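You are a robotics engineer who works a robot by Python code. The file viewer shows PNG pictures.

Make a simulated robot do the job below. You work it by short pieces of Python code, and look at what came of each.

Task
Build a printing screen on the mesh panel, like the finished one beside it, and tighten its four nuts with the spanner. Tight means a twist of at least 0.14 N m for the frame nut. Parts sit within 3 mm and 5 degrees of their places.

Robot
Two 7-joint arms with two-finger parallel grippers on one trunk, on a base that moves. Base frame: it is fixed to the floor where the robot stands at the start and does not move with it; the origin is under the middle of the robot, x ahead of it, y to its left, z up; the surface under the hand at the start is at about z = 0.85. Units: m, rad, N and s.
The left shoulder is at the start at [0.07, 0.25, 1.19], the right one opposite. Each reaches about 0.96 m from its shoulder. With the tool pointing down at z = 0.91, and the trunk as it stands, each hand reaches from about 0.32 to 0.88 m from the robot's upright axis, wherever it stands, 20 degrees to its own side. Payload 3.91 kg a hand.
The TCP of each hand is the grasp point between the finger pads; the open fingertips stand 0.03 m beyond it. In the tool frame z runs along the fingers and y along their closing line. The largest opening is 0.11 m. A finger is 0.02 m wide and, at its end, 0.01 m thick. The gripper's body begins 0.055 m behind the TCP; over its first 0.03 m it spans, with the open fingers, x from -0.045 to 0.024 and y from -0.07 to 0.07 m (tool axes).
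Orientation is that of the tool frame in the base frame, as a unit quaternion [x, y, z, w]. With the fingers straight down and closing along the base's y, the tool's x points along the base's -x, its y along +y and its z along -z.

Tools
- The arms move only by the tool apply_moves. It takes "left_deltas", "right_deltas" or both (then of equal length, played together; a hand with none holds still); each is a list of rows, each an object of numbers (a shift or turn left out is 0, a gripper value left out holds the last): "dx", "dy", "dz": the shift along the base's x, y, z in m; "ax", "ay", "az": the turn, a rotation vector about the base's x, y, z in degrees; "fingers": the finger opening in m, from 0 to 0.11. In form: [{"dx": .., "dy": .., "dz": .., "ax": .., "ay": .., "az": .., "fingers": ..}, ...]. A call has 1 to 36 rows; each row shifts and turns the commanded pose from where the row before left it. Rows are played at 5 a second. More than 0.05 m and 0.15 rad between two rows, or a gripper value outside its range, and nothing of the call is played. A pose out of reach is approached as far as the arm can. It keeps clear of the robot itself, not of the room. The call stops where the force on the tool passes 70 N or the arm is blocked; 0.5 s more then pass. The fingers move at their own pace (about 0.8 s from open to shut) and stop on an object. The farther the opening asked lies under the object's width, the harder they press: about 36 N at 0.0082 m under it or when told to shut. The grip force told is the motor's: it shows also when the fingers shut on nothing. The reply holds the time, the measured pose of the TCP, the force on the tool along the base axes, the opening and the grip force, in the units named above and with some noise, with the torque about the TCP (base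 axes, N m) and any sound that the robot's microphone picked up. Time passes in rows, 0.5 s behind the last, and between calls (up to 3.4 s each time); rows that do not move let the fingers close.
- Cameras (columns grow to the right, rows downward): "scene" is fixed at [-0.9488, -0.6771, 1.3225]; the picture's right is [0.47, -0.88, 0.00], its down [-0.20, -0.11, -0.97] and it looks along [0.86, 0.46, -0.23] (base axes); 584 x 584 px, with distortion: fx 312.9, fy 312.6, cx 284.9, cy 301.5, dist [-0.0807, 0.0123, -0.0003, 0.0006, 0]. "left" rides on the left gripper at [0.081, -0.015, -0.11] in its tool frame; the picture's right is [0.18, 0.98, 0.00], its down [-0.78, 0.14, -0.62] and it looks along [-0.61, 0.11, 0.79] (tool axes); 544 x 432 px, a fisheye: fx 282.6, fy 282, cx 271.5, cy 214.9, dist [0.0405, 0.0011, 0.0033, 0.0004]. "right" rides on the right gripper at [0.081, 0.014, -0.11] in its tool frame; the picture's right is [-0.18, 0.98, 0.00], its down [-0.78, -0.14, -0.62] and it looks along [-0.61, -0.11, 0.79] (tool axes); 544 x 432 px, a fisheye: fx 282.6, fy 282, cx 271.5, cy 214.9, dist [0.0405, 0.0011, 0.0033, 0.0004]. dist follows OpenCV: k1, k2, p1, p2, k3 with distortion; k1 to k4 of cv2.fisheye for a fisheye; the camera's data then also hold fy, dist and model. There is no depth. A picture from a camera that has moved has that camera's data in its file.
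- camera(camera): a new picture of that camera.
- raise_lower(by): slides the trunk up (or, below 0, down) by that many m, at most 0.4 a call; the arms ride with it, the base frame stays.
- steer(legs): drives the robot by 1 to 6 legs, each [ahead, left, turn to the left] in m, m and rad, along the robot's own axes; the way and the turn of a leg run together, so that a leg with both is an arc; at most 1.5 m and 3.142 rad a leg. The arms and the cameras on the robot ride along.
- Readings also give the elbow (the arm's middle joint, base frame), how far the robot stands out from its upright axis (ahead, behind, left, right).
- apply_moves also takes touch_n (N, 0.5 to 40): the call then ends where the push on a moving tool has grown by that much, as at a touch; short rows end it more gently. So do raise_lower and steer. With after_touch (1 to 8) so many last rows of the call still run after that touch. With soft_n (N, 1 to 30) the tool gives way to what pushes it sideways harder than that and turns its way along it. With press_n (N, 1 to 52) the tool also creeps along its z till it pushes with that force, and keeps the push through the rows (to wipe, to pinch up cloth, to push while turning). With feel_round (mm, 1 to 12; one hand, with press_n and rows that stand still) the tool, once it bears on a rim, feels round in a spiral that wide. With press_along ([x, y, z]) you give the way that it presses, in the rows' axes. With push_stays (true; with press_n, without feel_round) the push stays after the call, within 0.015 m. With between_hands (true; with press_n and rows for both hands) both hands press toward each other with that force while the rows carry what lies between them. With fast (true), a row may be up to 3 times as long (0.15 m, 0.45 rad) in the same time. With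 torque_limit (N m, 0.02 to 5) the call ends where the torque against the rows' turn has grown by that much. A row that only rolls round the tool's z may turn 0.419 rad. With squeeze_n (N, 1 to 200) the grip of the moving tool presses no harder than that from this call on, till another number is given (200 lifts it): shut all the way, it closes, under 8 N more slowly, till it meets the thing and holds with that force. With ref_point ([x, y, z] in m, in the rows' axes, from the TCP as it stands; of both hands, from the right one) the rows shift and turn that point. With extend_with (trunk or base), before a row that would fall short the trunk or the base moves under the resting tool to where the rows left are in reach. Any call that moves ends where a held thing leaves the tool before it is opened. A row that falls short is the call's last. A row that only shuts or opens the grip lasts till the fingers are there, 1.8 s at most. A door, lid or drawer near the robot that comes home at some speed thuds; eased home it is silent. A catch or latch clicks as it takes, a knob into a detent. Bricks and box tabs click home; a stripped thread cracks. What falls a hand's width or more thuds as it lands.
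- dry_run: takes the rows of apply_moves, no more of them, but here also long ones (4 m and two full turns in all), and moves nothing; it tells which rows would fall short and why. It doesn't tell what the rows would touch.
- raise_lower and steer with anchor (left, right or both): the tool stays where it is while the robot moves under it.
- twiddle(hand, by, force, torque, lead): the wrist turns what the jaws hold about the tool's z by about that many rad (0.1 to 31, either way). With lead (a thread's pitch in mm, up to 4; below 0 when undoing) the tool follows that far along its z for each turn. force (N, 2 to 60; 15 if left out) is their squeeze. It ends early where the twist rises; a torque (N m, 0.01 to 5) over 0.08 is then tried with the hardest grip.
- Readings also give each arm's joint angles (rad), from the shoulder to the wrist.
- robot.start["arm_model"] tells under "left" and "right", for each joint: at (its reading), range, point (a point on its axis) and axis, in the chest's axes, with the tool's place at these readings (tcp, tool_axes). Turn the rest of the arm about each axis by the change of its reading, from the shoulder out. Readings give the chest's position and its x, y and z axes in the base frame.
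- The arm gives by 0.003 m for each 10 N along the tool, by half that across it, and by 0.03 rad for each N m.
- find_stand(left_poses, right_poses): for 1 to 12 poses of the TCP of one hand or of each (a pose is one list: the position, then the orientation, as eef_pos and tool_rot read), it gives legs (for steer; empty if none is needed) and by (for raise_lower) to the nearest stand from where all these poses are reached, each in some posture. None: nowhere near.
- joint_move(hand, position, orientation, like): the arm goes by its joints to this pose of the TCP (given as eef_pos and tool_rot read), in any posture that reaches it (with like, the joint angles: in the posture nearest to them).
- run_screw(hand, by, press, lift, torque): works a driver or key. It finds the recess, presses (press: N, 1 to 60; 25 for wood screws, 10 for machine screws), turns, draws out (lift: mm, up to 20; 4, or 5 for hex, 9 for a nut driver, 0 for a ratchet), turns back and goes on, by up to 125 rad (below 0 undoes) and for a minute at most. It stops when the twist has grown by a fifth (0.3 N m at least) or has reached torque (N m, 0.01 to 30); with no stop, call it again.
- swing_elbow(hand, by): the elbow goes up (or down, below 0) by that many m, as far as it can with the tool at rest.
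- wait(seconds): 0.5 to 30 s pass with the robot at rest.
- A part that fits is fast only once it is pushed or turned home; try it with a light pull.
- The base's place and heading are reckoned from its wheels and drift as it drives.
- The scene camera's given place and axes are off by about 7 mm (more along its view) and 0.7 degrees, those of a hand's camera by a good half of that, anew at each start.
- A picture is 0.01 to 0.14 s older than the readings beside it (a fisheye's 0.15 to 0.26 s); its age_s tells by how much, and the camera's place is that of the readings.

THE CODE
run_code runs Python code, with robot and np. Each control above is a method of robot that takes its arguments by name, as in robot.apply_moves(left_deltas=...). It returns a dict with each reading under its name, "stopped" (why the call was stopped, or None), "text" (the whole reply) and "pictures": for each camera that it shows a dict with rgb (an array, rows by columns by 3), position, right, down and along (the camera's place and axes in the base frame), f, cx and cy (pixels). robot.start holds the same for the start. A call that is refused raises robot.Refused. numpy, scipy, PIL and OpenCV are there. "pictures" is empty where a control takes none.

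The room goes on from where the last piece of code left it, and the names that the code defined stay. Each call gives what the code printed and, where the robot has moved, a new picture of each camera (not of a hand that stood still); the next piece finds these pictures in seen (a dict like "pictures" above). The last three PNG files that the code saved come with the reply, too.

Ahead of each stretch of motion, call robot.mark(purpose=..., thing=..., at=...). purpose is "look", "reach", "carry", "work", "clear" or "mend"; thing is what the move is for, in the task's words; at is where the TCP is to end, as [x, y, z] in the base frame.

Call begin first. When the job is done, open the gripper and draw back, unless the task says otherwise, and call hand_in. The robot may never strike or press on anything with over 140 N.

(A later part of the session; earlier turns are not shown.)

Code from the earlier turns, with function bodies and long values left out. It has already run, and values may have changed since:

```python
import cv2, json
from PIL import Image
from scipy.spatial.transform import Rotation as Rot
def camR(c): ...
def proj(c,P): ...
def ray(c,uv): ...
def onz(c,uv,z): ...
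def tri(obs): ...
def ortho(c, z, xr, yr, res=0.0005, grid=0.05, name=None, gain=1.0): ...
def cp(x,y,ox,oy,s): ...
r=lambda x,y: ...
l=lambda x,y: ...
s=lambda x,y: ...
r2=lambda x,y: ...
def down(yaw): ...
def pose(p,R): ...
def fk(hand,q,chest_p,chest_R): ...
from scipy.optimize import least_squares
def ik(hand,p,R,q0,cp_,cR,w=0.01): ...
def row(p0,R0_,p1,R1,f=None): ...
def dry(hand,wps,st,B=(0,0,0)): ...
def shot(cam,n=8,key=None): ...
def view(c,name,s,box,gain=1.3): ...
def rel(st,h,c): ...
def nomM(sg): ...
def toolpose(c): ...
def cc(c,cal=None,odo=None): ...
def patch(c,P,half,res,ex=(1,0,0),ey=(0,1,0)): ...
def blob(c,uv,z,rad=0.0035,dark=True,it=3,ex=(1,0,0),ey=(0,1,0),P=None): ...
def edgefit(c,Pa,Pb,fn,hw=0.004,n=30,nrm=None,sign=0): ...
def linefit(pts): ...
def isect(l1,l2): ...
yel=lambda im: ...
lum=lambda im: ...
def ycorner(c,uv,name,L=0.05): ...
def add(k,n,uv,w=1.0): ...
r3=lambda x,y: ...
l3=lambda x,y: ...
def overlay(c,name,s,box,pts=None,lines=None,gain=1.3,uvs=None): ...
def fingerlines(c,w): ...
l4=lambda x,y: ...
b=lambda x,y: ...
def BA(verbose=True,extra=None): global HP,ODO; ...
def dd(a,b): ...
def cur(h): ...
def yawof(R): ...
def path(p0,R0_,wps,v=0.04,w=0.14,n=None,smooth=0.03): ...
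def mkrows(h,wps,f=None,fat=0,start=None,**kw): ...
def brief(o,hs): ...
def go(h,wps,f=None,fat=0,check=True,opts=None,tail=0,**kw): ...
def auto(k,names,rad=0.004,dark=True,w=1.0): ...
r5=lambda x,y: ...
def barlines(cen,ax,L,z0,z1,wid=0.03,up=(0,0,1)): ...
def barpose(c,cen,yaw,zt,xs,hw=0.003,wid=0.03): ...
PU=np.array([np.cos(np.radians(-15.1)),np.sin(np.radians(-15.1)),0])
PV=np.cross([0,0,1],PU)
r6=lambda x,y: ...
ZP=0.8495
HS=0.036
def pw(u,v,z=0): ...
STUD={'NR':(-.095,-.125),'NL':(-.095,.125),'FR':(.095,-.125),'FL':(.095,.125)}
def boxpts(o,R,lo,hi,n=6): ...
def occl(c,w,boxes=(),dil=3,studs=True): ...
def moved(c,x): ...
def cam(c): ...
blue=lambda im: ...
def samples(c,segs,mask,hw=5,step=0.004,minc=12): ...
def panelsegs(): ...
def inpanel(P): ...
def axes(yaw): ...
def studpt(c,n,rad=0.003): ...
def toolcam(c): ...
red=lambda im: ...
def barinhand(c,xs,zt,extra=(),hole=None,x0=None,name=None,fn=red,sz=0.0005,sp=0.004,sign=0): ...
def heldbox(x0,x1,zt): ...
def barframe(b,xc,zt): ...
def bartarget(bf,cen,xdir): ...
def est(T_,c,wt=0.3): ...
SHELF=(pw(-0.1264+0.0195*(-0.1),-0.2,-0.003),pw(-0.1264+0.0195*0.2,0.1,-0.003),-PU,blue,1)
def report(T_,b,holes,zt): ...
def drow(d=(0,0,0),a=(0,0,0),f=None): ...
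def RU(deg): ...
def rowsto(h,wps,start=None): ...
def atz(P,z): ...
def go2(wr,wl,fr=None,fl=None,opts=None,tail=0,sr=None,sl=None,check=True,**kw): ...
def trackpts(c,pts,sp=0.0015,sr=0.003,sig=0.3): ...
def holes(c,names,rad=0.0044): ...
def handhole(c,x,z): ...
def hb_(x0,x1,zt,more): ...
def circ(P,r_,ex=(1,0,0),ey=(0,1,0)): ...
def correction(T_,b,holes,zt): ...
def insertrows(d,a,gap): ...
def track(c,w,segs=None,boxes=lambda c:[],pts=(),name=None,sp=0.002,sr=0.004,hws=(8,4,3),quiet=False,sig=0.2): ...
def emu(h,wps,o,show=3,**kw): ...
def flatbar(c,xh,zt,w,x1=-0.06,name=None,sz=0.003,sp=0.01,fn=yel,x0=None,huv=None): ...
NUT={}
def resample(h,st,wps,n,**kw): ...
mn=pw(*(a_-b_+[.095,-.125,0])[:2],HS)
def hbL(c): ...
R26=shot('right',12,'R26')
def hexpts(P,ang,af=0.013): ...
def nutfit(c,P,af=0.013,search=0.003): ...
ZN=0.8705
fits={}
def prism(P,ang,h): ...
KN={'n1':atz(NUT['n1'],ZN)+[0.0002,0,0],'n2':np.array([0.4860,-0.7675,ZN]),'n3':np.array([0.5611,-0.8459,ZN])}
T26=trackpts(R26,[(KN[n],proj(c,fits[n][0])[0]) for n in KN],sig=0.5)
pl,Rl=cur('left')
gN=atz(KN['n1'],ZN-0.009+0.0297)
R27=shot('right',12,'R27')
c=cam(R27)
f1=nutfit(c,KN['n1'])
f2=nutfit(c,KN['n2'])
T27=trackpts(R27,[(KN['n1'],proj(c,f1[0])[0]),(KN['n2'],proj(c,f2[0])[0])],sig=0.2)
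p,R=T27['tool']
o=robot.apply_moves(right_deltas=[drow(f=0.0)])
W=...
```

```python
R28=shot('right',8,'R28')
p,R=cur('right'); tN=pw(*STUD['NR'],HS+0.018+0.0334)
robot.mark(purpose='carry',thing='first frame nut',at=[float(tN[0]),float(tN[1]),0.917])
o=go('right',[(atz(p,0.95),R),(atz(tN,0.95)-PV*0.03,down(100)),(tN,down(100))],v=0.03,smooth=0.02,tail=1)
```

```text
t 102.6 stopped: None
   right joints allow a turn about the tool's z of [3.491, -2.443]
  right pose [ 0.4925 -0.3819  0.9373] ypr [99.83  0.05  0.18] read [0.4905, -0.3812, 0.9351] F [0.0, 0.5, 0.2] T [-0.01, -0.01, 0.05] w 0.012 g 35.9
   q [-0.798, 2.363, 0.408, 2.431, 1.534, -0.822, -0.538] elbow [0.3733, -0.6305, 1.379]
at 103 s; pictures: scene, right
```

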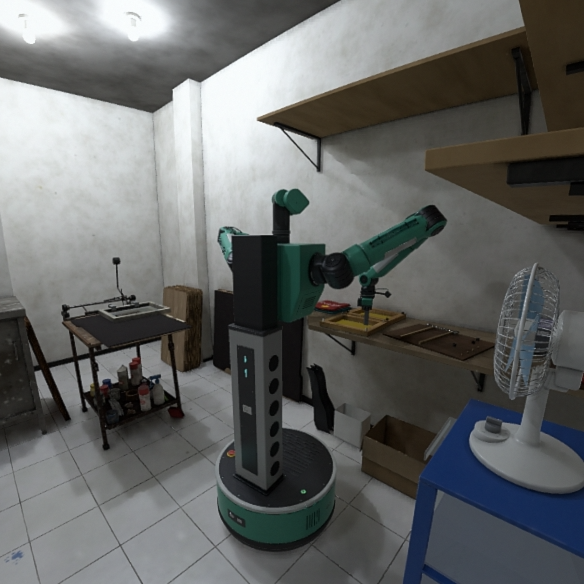

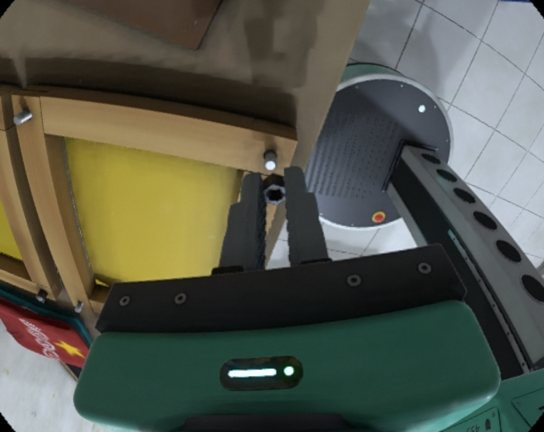

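```python
R29=shot('right',12,'R29')
def framesegs(c):
    q=inpanel(c['position']); S=[]
    for sg in (1,-1):
        # inner top edges: silhouette against the mesh if the camera is outside of them, else against the dark inner wall
        S.append((pw(sg*.08,-.105,.024),pw(sg*.08,.105,.024),sg*PU,blue,1))
        S.append((pw(-.075,sg*.11,.024),pw(.075,sg*.11,.024),sg*PV,blue,1))
        S.append((pw(sg*.11,-.135,.024),pw(sg*.11,.135,.024),-sg*PU,red,1))
        S.append((pw(-.105,sg*.14,.024),pw(.105,sg*.14,.024),-sg*PV,red,1))
    return S
def tiles(c,items,name,half=14,s=14,gain=1.5):
    ims=[]
    for P,lines in items:
        u,v=np.round(proj(c,P)[0]).astype(int); u=min(max(u,half),544-half); v=min(max(v,half),432-half)
        im=overlay(c,None,s,(u-half,v-half,u+half,v+half),lines=lines,gain=gain); cv2.putText(im,'%d,%d'%(u-half,v-half),(3,14),0,0.5,(0,255,255),1); ims.append(im)
    Image.fromarray(np.hstack(ims)).save(name)
def studtiles(c,names,name='r.png',**kw): tiles(c,[(pw(*STUD[n],HS),[circ(pw(*STUD[n],HS),0.003)]) for n in names],name,**kw)
c=cam(R29); T29=track(R29,0.012,segs=framesegs(c),name='l.png',hws=(6,3,2.5))
studtiles(T29,['NR','FR','FL'])
def nutinhand(c,z=0.0214):
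    d=toolcam(c); uv,dia=blob(d,None,None,0.004,P=[-0.001,-0.0005,z],it=6); P=onz(d,uv,z)[0]; print('nut in hand',P,dia); return P
for k in (R27,R28,R29): nutinhand(k)
view(R29,'s.png',14,(240,140,310,215),gain=1.8)
```

```text
track: n 184 med 0.07 corr mm/mrad [-3.5  2.6 -0.4  4.6  8.3 -3.7] sd [0.29 0.3  0.42 2.   2.13 1.28] bias 0.02 {0: (44, 0.07), 2: (58, 0.05), 5: (37, -0.1), 6: (3, -0.05), 7: (42, -0.06)} pts []
nut in hand [-0.0005  0.0001  0.0214] 0.007721804177123498
nut in hand [-0.0016 -0.0008  0.0214] 0.007969796833026725
nut in hand [-0.002  -0.0009  0.0214] 0.007993701697771517
at 103 s; pictures: l.png, r.png, s.png
```

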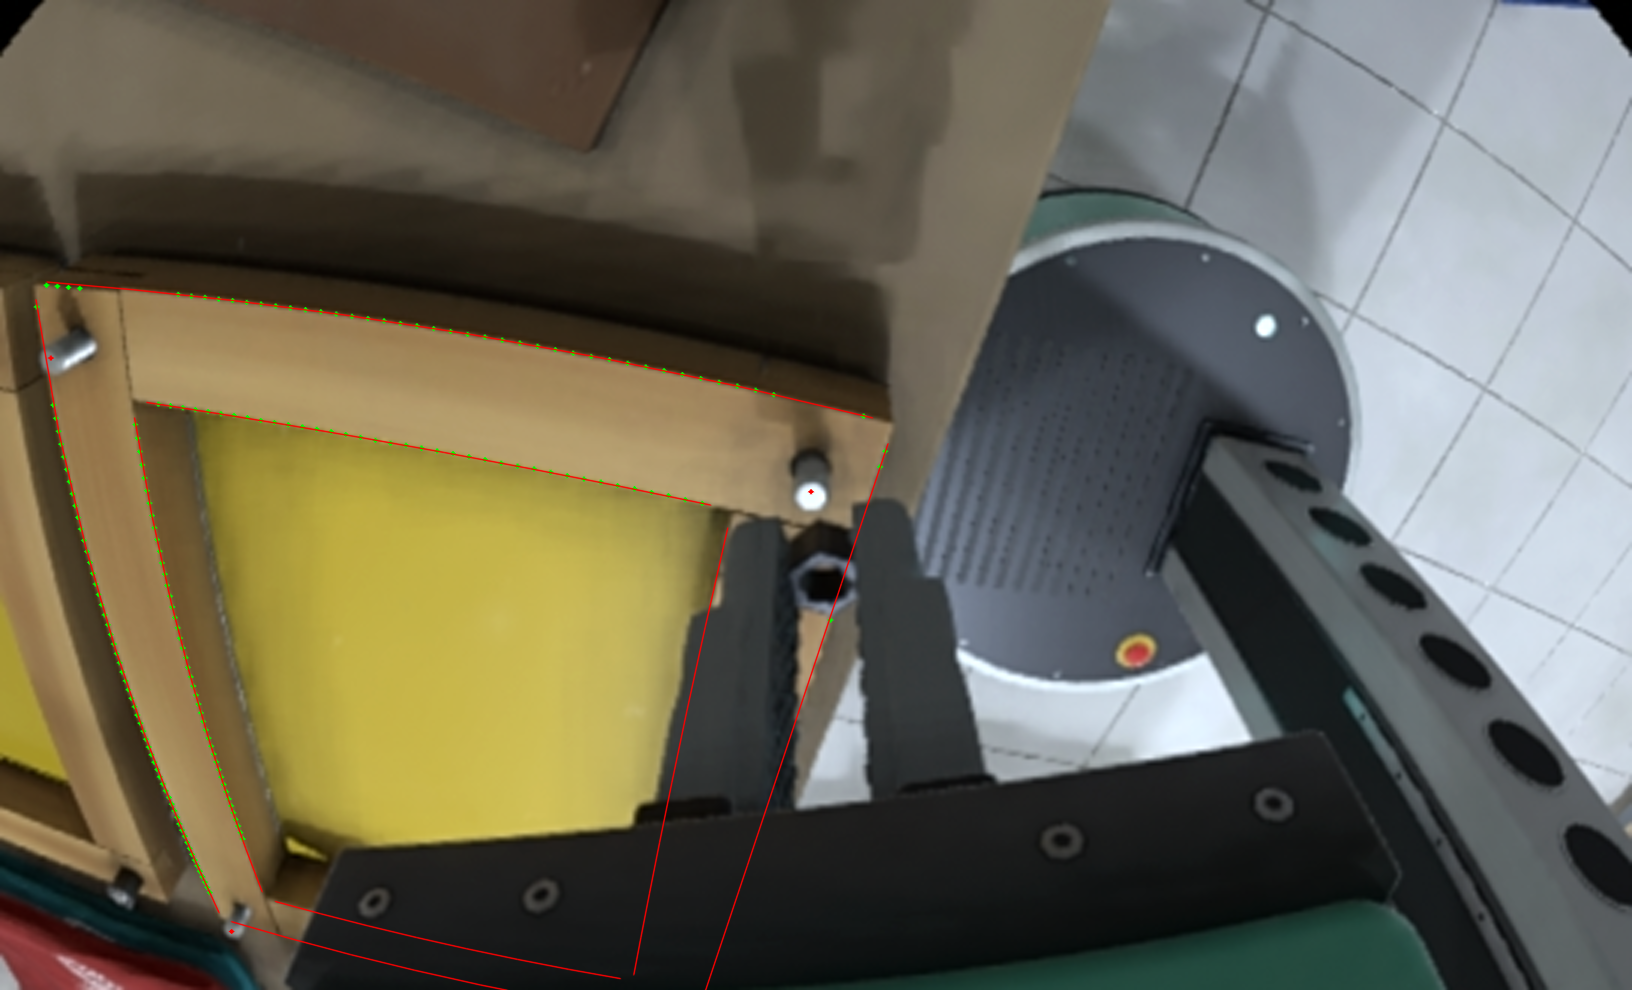

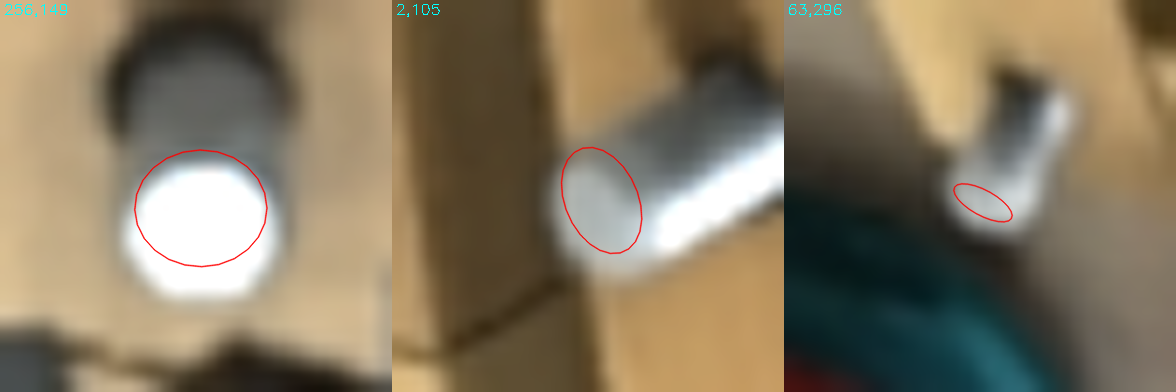

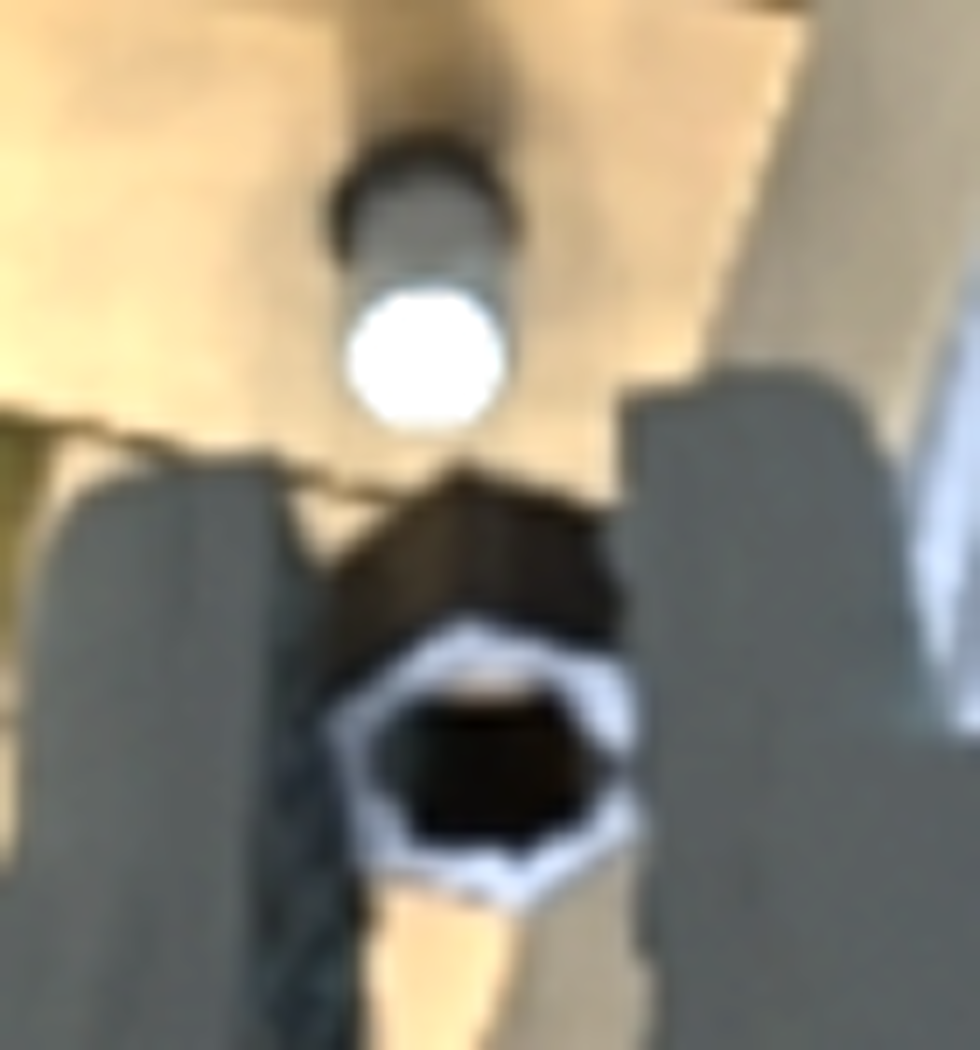

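```python
def match(ca,cb,uv,half=8):
    a=ca['rgbf'].mean(2).astype(np.float32); b=cb['rgbf'].mean(2).astype(np.float32)
    t=cv2.getRectSubPix(a,(2*half+1,2*half+1),(float(uv[0]),float(uv[1]))); t=(t-t.mean())/t.std()
    def f(x):
        s=cv2.getRectSubPix(b,(2*half+1,2*half+1),(float(uv[0]+x[0]),float(uv[1]+x[1]))); return ((s-s.mean())/s.std()-t).ravel()
    best=min((least_squares(f,[dx,dy],diff_step=None,jac=lambda x:np.c_[(f(x+[.2,0])-f(x-[.2,0]))/.4,(f(x+[0,.2])-f(x-[0,.2]))/.4]) for dx in (-2,0,2) for dy in (-2,0,2)),key=lambda s:s.cost)
    return np.array(uv)+best.x
pts=[]
for uv,z in (((107,145),ZN),((297,105),0.866),((221,52),0.866),((372,103),0.857)):
    u2=match(R27,R28,uv); print(uv,u2-uv); pts.append((onz(T27,uv,z)[0],u2))
d27=dict(R28); 
c0=dict(T27); c0['rgbf']=R28['rgbf']; c0['rgb']=R28['rgb']
s=least_squares(lambda x:np.r_[x[:3]/0.002,x[3:]/0.002,np.ravel([(proj(moved(c0,x),a)[0]-b)/0.15 for a,b in pts])],np.zeros(6),x_scale=1e-3); T28=moved(c0,s.x); print(s.x*1e3)
p,R=T28['tool']; nh=R.T@(KN['n1']-p); print('nut in tool at grip',nh)
uvn=cp(496,763,240,140,14); print(onz(toolcam(R29),uvn,nh[2])[0], match(R28,R29,(275,194),6)-(275,194))
```

```text
(107, 145) [0.7988 0.739 ]
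(297, 105) [1.2587 0.1103]
(221, 52) [1.9822 0.7851]
(372, 103) [1.1827 0.6632]
[ 0.8581 -0.1641 -0.072  -1.6078  3.0252 -0.1125]
nut in tool at grip [-0.0009  0.0007  0.0214]
[-0.0014 -0.0004  0.0214] [0.5188 0.2826]
at 103 s; pictures: none, as the robot has not moved
```

```python
nh=np.array([-0.0014,-0.0005,0.0214])
T29=track(R29,0.012,segs=framesegs(cam(R29)),pts=[(pw(*STUD['NR'],HS),cp(203,222,255,149,14))],hws=(6,3,2.5))
def nutoff(T_,nh,n):
    p,R=T_['tool']; e=pw(*STUD[n],HS)-(p+R@(nh+[0,0,0.012])); print('stud - nut bottom, mm',e*1e3,'ypr',yawof(Rot.from_matrix(R))); return e
e=nutoff(T29,nh,'NR'); gap=-e[2]
robot.mark(purpose='carry',thing='first frame nut',at=[float(tN[0]),float(tN[1]),0.917])
rows=[drow([e[0]*.6,e[1]*.6,-0.003]),drow([e[0]*.4,e[1]*.4,-0.004]),drow((0,0,-(gap-0.003-0.007)/2)),drow((0,0,-(gap-0.003-0.007)/2))]+[drow((0,0,-0.001))]*9
o=robot.apply_moves(right_deltas=rows,touch_n=4); brief(o,['right'])
```

```text
track: n 184 med 0.09 corr mm/mrad [-4.1  2.5 -0.8  5.6  4.7 -2.3] sd [0.17 0.3  0.44 1.98 2.05 1.24] bias -0.05 {0: (44, 0.07), 2: (58, 0.05), 5: (37, -0.21), 6: (3, 0.2), 7: (42, -0.05)} pts [array([ 0.23, -0.6 ])]
stud - nut bottom, mm [  3.2357  -3.5773 -17.5477] ypr [99.7004  0.3165  0.4972]
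t 104.6 stopped: stopped in row 7 (right hand): the force on the tool changed by as much as was asked; the commanded pose now lies on the row's line, as far along as the tool got
   right joints allow a turn about the tool's z of [3.491, -2.443]
   stopped in row 7 (right hand) the force on the tool changed by as much as was asked; the commanded pose now lies on the row's line, as far along as the tool got
  right pose [ 0.494  -0.385   0.9194] ypr [99.81  0.08  0.06] read [0.494, -0.3851, 0.9202] F [-0.8, 0.1, -0.8] T [-0.01, -0.04, -0.03] w 0.012 g 36.5
   q [-0.843, 2.367, 0.396, 2.412, 1.484, -0.801, -0.518] elbow [0.3825, -0.6253, 1.3713]
at 105 s; pictures: scene, right
```

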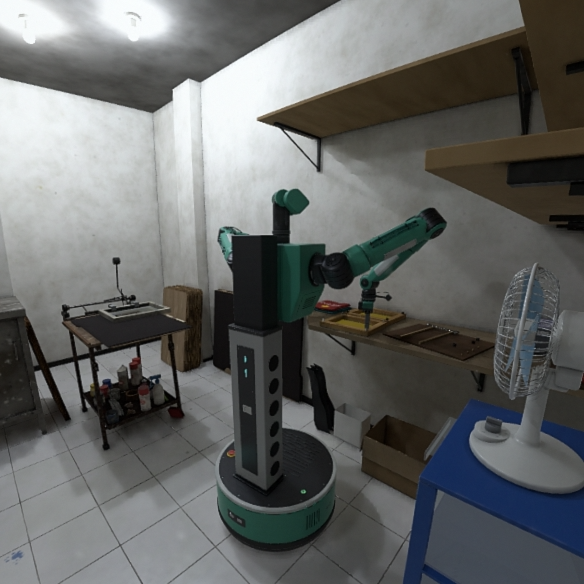

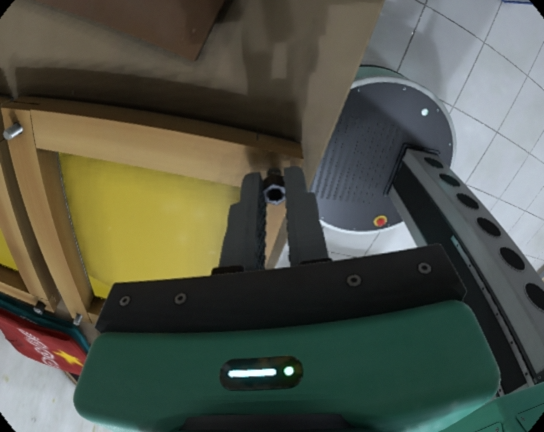

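```python
R30=shot('right',12,'R30')
T30=track(R30,0.012,segs=framesegs(cam(R30)),hws=(6,3,2.5)); e=nutoff(T30,nh,'NR')
def studlines(n): return [circ(pw(*STUD[n],0.024),0.0047),circ(pw(*STUD[n],0.024),0.004),circ(pw(*STUD[n],HS),0.003)]
overlay(T30,'s.png',14,(240,140,310,215),lines=studlines('NR'),gain=1.8); view(R30,'r.png',14,(240,140,310,215),gain=1.8)
```

```text
track: n 179 med 0.1 corr mm/mrad [-2.2  0.7  1.   6.6  7.3 -3.2] sd [0.31 0.28 0.36 2.06 2.06 1.44] bias 0.05 {0: (43, 0.08), 2: (57, 0.08), 5: (36, -0.14), 6: (3, 0.14), 7: (40, -0.09)} pts []
stud - nut bottom, mm [-0.1026  1.3729 -1.5312] ypr [99.6275  0.4957  0.4386]
at 105 s; pictures: s.png, r.png
```

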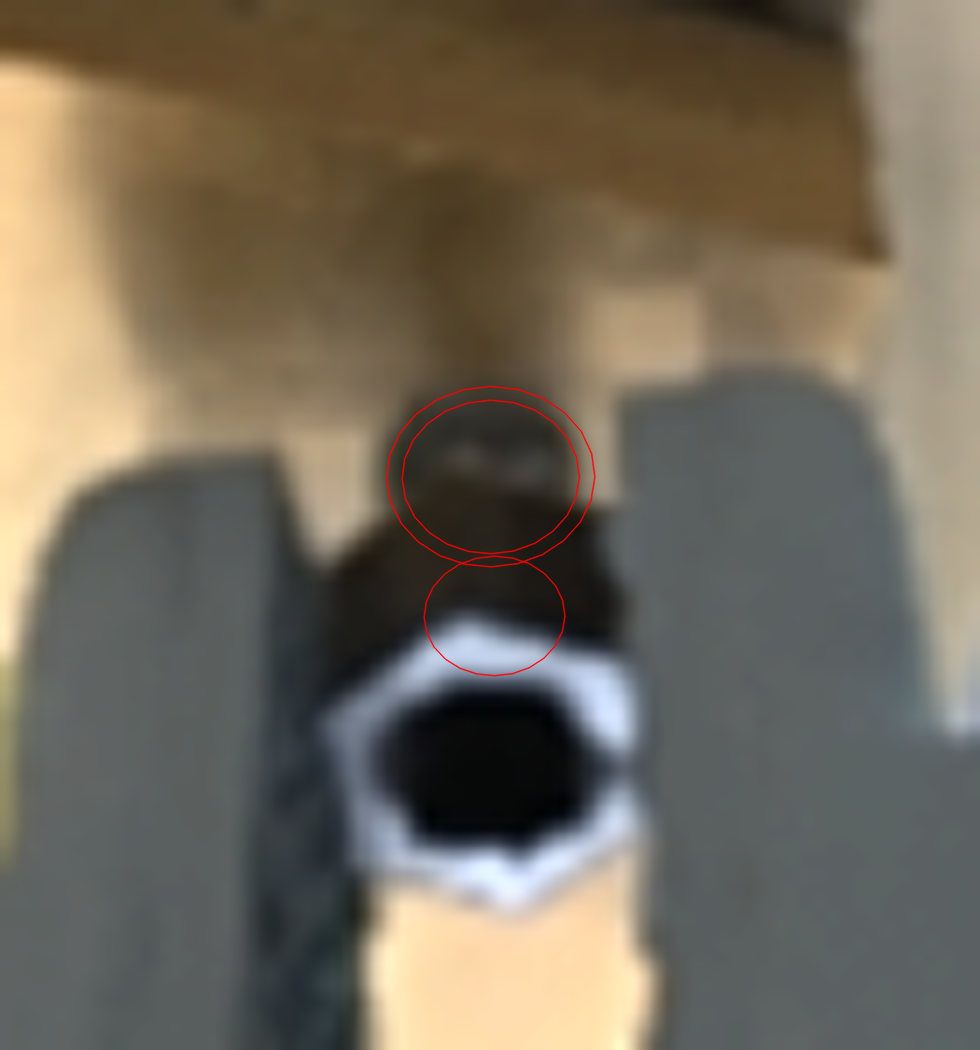

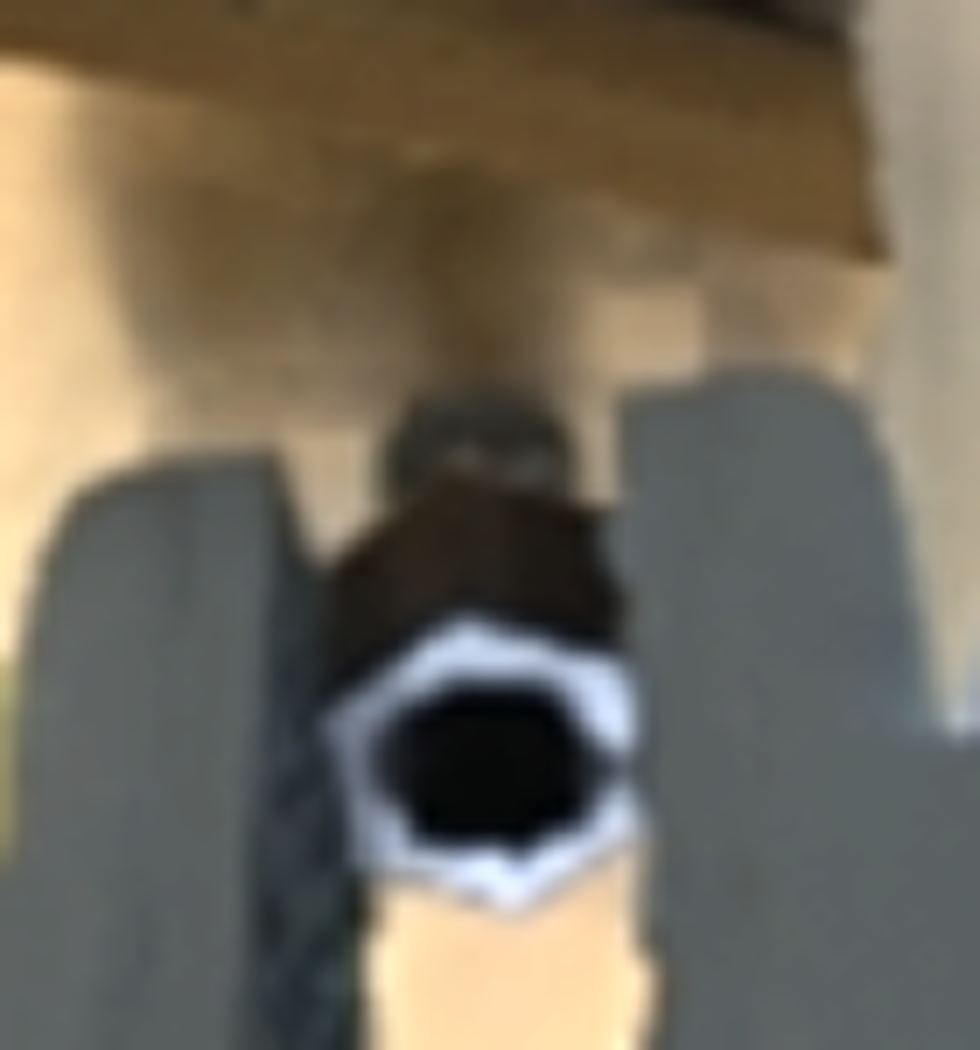

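```python
robot.mark(purpose='carry',thing='first frame nut',at=[float(tN[0]),float(tN[1]),0.917])
o=robot.apply_moves(right_deltas=[drow((0.0001,0.0016,0)),drow()]+[drow((0,0,-0.001))]*2); brief(o,['right'])
o=robot.apply_moves(right_deltas=[drow()]*4,press_n=4); brief(o,['right'])
R31=shot('right',12,'R31')
T31=track(R31,0.012,segs=framesegs(cam(R31)),hws=(6,3,2.5)); e=nutoff(T31,nh,'NR')
overlay(T31,'s.png',14,(240,140,310,215),lines=studlines('NR'),gain=1.8)
```

```text
t 105.5 stopped: None
   right joints allow a turn about the tool's z of [3.491, -2.443]
  right pose [ 0.4934 -0.3836  0.9204] ypr [99.86  0.09  0.17] read [0.4943, -0.3837, 0.9195] F [0.2, -0.6, 0.1] T [0.0, -0.02, -0.01] w 0.012 g 36.6
   q [-0.848, 2.372, 0.4, 2.41, 1.478, -0.799, -0.511] elbow [0.3833, -0.624, 1.3658]
t 106.6 stopped: None
   left_mean force [0.31, -0.11, -0.28]
   right_mean force [-0.11, 1.31, 0.2]
   right joints allow a turn about the tool's z of [3.491, -2.443]
  right pose [ 0.4932 -0.3842  0.9163] ypr [99.68  0.2   0.17] read [0.4937, -0.3841, 0.9142] F [-0.7, 1.5, 0.2] T [0.03, 0.01, 0.0] w 0.012 g 35.7
   q [-0.862, 2.372, 0.396, 2.407, 1.463, -0.792, -0.503] elbow [0.3865, -0.6282, 1.3646]
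track: n 174 med 0.07 corr mm/mrad [-3.2  0.5  0.4  5.7  4.9 -1.8] sd [1.17 0.29 0.8  2.1  2.23 1.56] bias -0.1 {0: (44, 0.07), 2: (57, 0.06), 5: (36, -0.07), 7: (37, -0.05)} pts []
stud - nut bottom, mm [1.6945 0.6661 2.1454] ypr [99.5749  0.4765  0.4921]
at 107 s; pictures: scene, right, s.png
```

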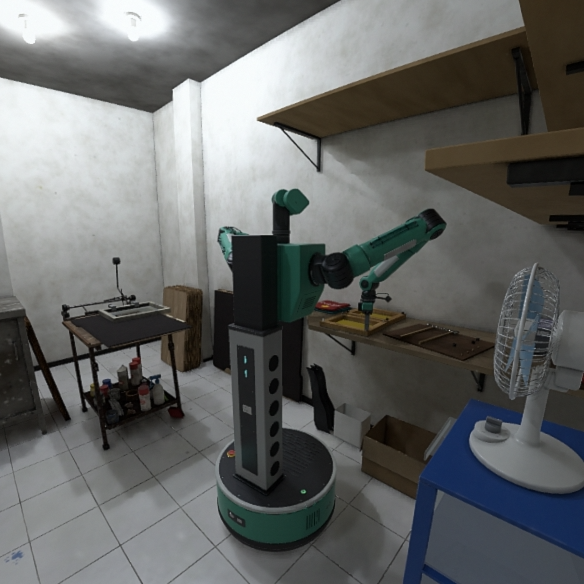

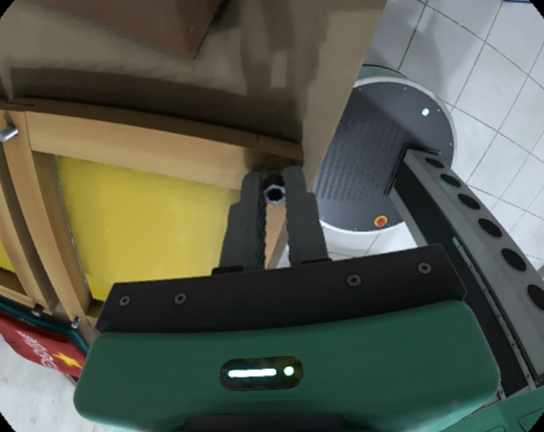

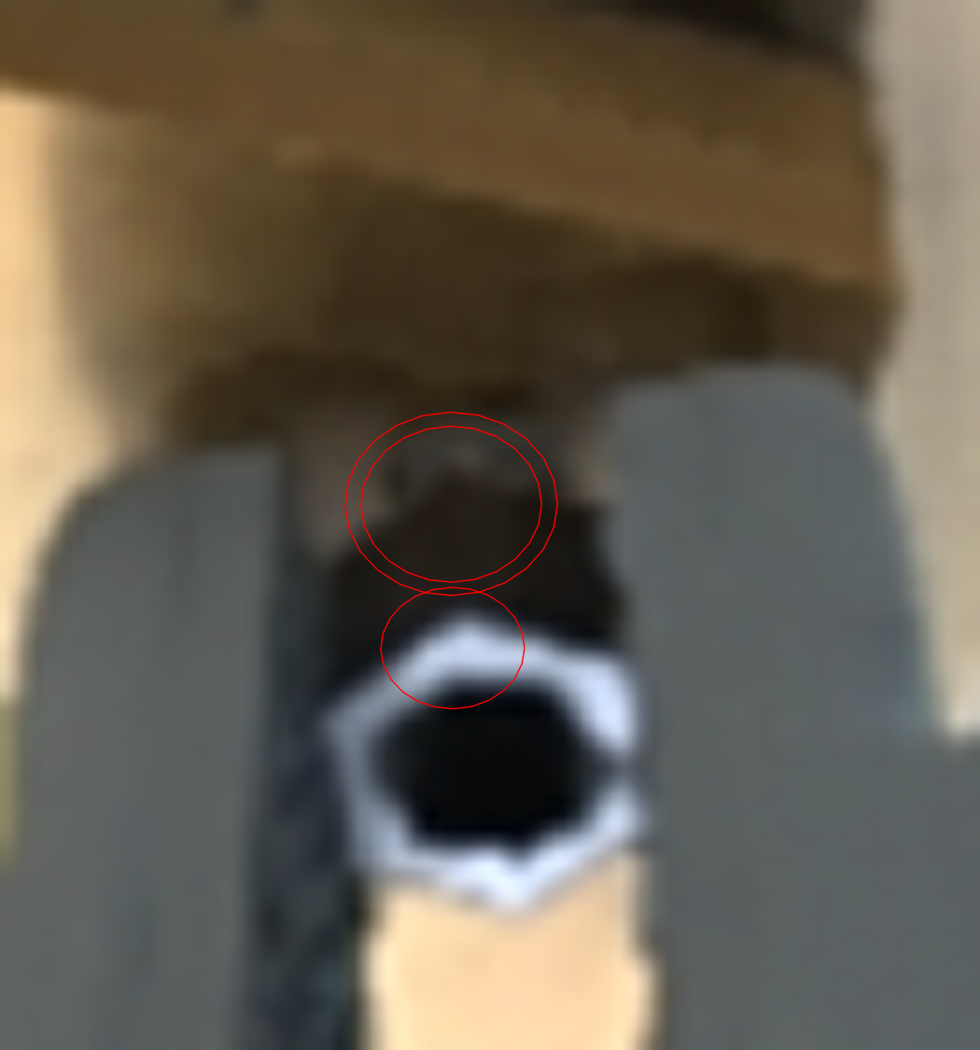

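```python
robot.mark(purpose='work',thing='first frame nut',at=[float(tN[0]),float(tN[1]),0.914])
o=robot.apply_moves(right_deltas=[drow()]*5,press_n=4); brief(o,['right'])
R32=shot('right',12,'R32')
def framesegs(c):
    S=[]
    for sg in (1,-1):
        S.append((pw(sg*.08,-.105,.024),pw(sg*.08,.105,.024),sg*PU,blue,1))
        S.append((pw(-.075,sg*.11,.024),pw(.075,sg*.11,.024),sg*PV,blue,1))
        S.append((pw(sg*.11,-.138,.024),pw(sg*.11,.138,.024),-sg*PU,(lambda im:im[...,0]-im[...,2]*0.6),1))
        S.append((pw(-.108,sg*.14,.024),pw(.108,sg*.14,.024),-sg*PV,red,1))
    return S
T32=track(R32,0.012,segs=framesegs(cam(R32))+[SHELF],hws=(6,3,2.5),name='l.png'); e=nutoff(T32,nh,'NR')
overlay(T32,'s.png',14,(240,140,310,215),lines=studlines('NR'),gain=2.2)
```

```text
t 107.8 stopped: None
   left_mean force [0.0, -0.03, 0.12]
   right_mean force [-0.49, -0.27, 2.12]
   right joints allow a turn about the tool's z of [3.491, -2.443]
  right pose [ 0.4942 -0.3833  0.9127] ypr [99.8   0.01  0.05] read [0.4936, -0.3844, 0.912] F [0.0, -2.0, 4.9] T [-0.04, 0.02, 0.01] w 0.012 g 35.5
   q [-0.873, 2.377, 0.396, 2.403, 1.45, -0.791, -0.494] elbow [0.3885, -0.6256, 1.3637]
track: n 189 med 0.09 corr mm/mrad [-1.7  0.1 -1.   7.9  9.1 -3.5] sd [0.2  0.25 0.31 1.92 1.96 1.32] bias 0.09 {0: (43, 0.08), 2: (54, 0.08), 5: (36, -0.11), 6: (4, -0.5), 7: (35, -0.09), 8: (17, -0.06)} pts []
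stud - nut bottom, mm [-0.7616  0.1983  7.2519] ypr [99.5938  0.5304  0.5065]
at 108 s; pictures: scene, l.png, s.png
```

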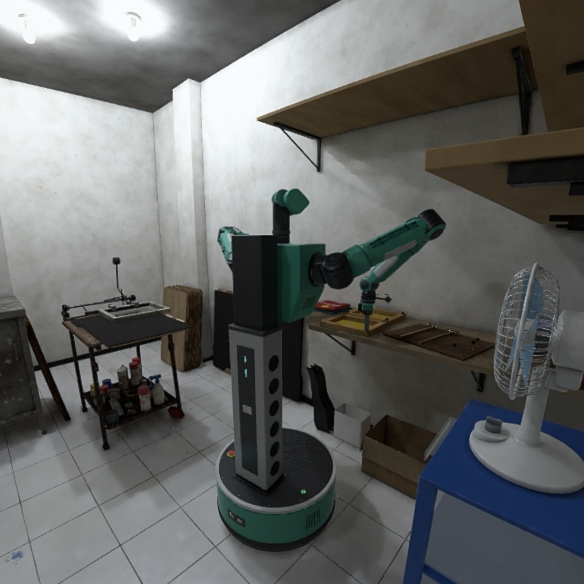

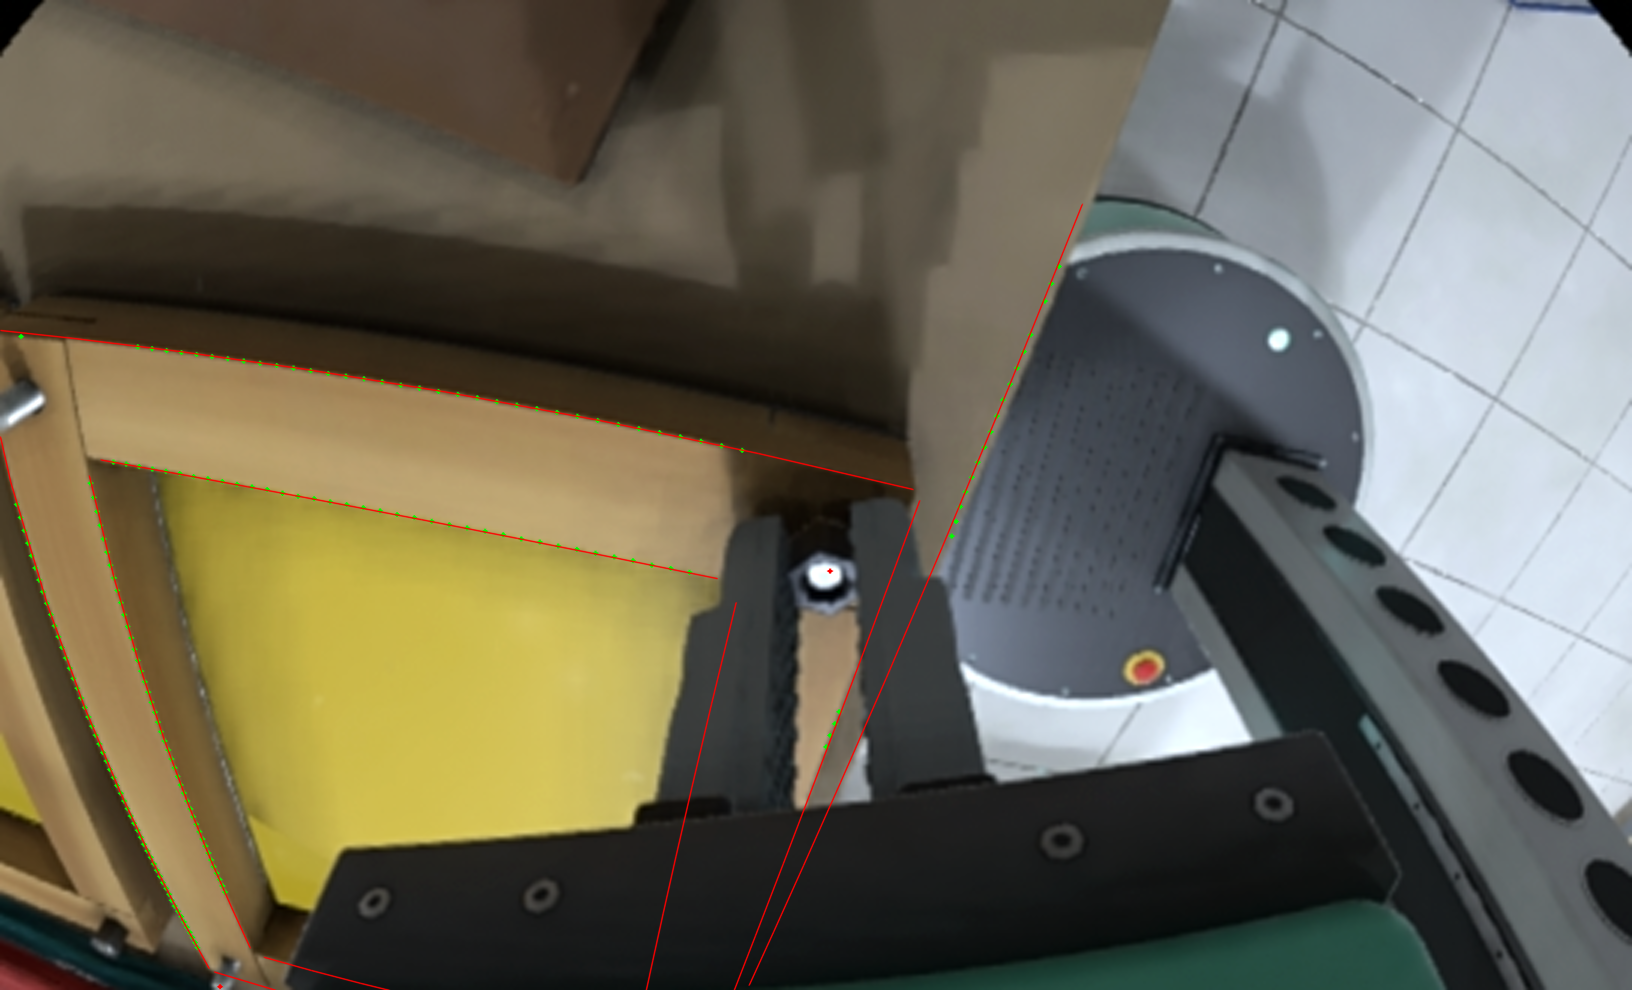

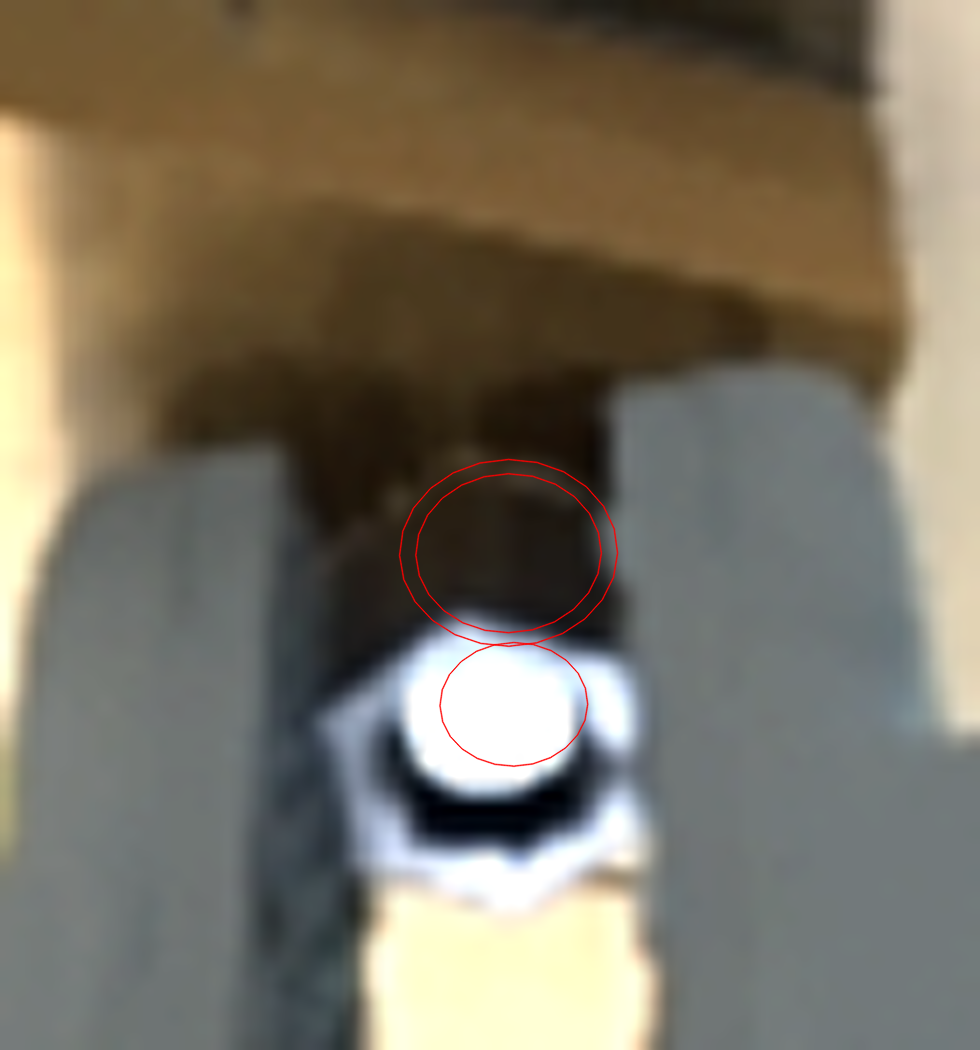

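```python
p,R=cur('right'); dv=R.apply([-0.0012,0,0])
robot.mark(purpose='work',thing='first frame nut',at=[float(tN[0]),float(tN[1]),0.907])
o=robot.apply_moves(right_deltas=[drow(f=0.02),drow(dv+[0,0,0.0005])]); brief(o,['right'])
R33=shot('right',8,'R33'); view(R33,'r.png',14,(240,140,310,215),gain=1.8)
o=robot.twiddle(hand='right',by=31,lead=1.25); print(o['text']); brief(o,['right'])
```

```text
t 109.0 stopped: None
   right joints allow a turn about the tool's z of [3.491, -2.443]
  right pose [ 0.4951 -0.383   0.9123] ypr [99.83  0.14  0.15] read [0.4939, -0.3829, 0.91] F [0.0, -0.4, -0.5] T [-0.02, -0.02, 0.04] w 0.02 g 0.1
   q [-0.878, 2.382, 0.4, 2.403, 1.449, -0.787, -0.487] elbow [0.3914, -0.6225, 1.3629]
time: 176.3
left_eef_pos: [0.6937, 0.1288, 1.0298]
left_tool_rot: [-0.607, 0.795, 0.0, 0.0]
left_contact_force: [0.6, -0.6, 0.2]
left_mean force: [-0.14, 0.18, 0.24]
left_torque: [-0.01, 0.0, 0.0]
left_width: 0.0384
left_grip_force: 0.1
left_joint angles: [2.145, 0.925, -2.189, 2.066, -1.337, 1.293, -0.689]
left_elbow: [0.526, 0.4478, 1.318]
right_eef_pos: [0.492, -0.3835, 0.9095]
right_tool_rot: [0.646, 0.763, -0.002, 0.006]
right_contact_force: [-0.6, -0.4, -0.3]
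right_mean force: [-0.1, -0.23, -0.01]
right_torque: [0.01, 0.02, -0.01]
right_width: 0.0218
right_grip_force: 0.1
right_joint angles: [-0.93, 2.318, 0.466, 2.414, 1.398, -0.871, 2.681]
right_elbow: [0.3839, -0.6405, 1.3395]
trunk travel left (down, up): [-0.625, 0.315]
robot x, y, heading: [0.1626, -0.0692, -0.143]
stands out: [0.56, 0.29, 0.643, 0.619]
chest position: [0.1637, -0.0664, 1.1897]
chest axes: [[0.9898, -0.1422, -0.0033], [0.1422, 0.9898, -0.0001], [0.0032, -0.0004, 1.0]]
fingers rolled: 21.991
strokes: 8
t 176.3 stopped: None
   left_mean force [-0.14, 0.18, 0.24]
   right_mean force [-0.1, -0.23, -0.01]
   fingers rolled 21.991
   strokes 8
  right pose [ 0.491 -0.383  0.909] ypr [-80.57  -0.54  -0.64] read [0.492, -0.3835, 0.9095] F [-0.6, -0.4, -0.3] T [0.01, 0.02, -0.01] w 0.0218 g 0.1
   q [-0.93, 2.318, 0.466, 2.414, 1.398, -0.871, 2.681] elbow [0.3839, -0.6405, 1.3395]
at 176 s; pictures: scene, right, r.png
```

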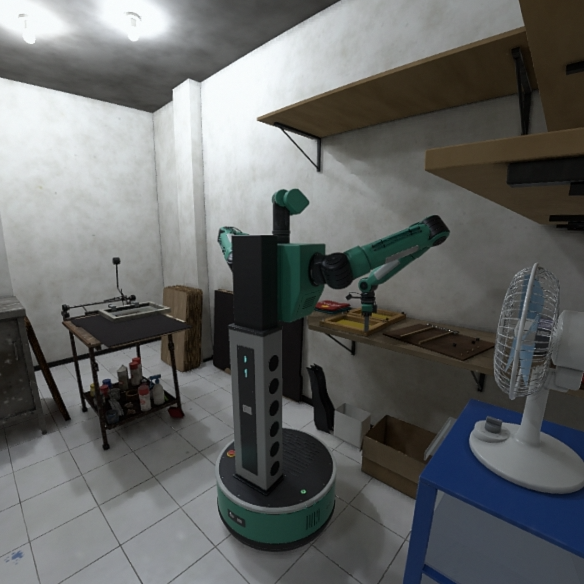

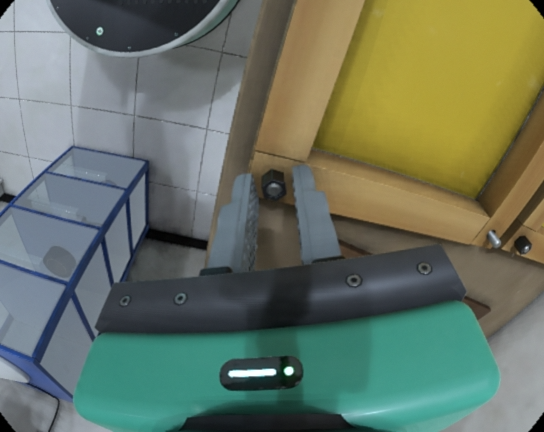

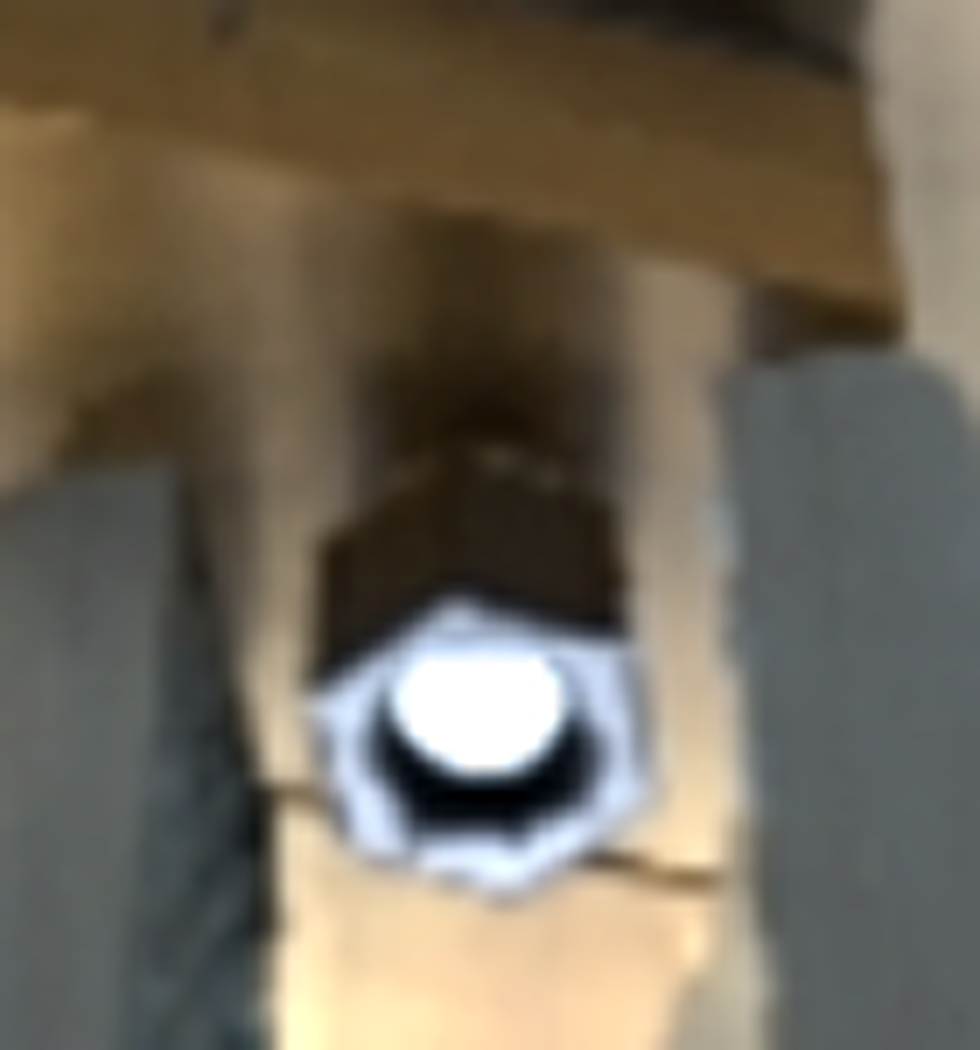

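```python
R34=shot('right',16,'R34')
T34=track(R34,0.022,segs=framesegs(cam(R34)),hws=(7,3,2.5),name='l.png')
p,R=T34['tool']; print('stud tip in tool',R.T@(pw(*STUD['NR'],HS)-p), p)
view(R34,'r.png',20,(248,155,298,210),gain=2.2)
for n,uv in (('mNR',(522,244)),): print(inpanel(onz(T34,uv,ZP+HS)[0]),inpanel(mn))
```

```text
track: n 128 med 0.1 corr mm/mrad [ 1.4  1.1 -1.4 -0.9  1.2  9.2] sd [0.08 0.3  0.44 2.63 2.18 1.2 ] bias 0.06 {0: (15, 0.01), 2: (12, 0.02), 4: (21, -0.11), 5: (31, 0.03), 6: (21, -0.06), 7: (28, 0.03)} pts []
stud tip in tool [ 0.0011 -0.0008  0.0221] [ 0.4924 -0.3819  0.9077]
[ 0.128  -0.1183  0.036 ] [ 0.1404 -0.123   0.036 ]
at 176 s; pictures: l.png, r.png
```

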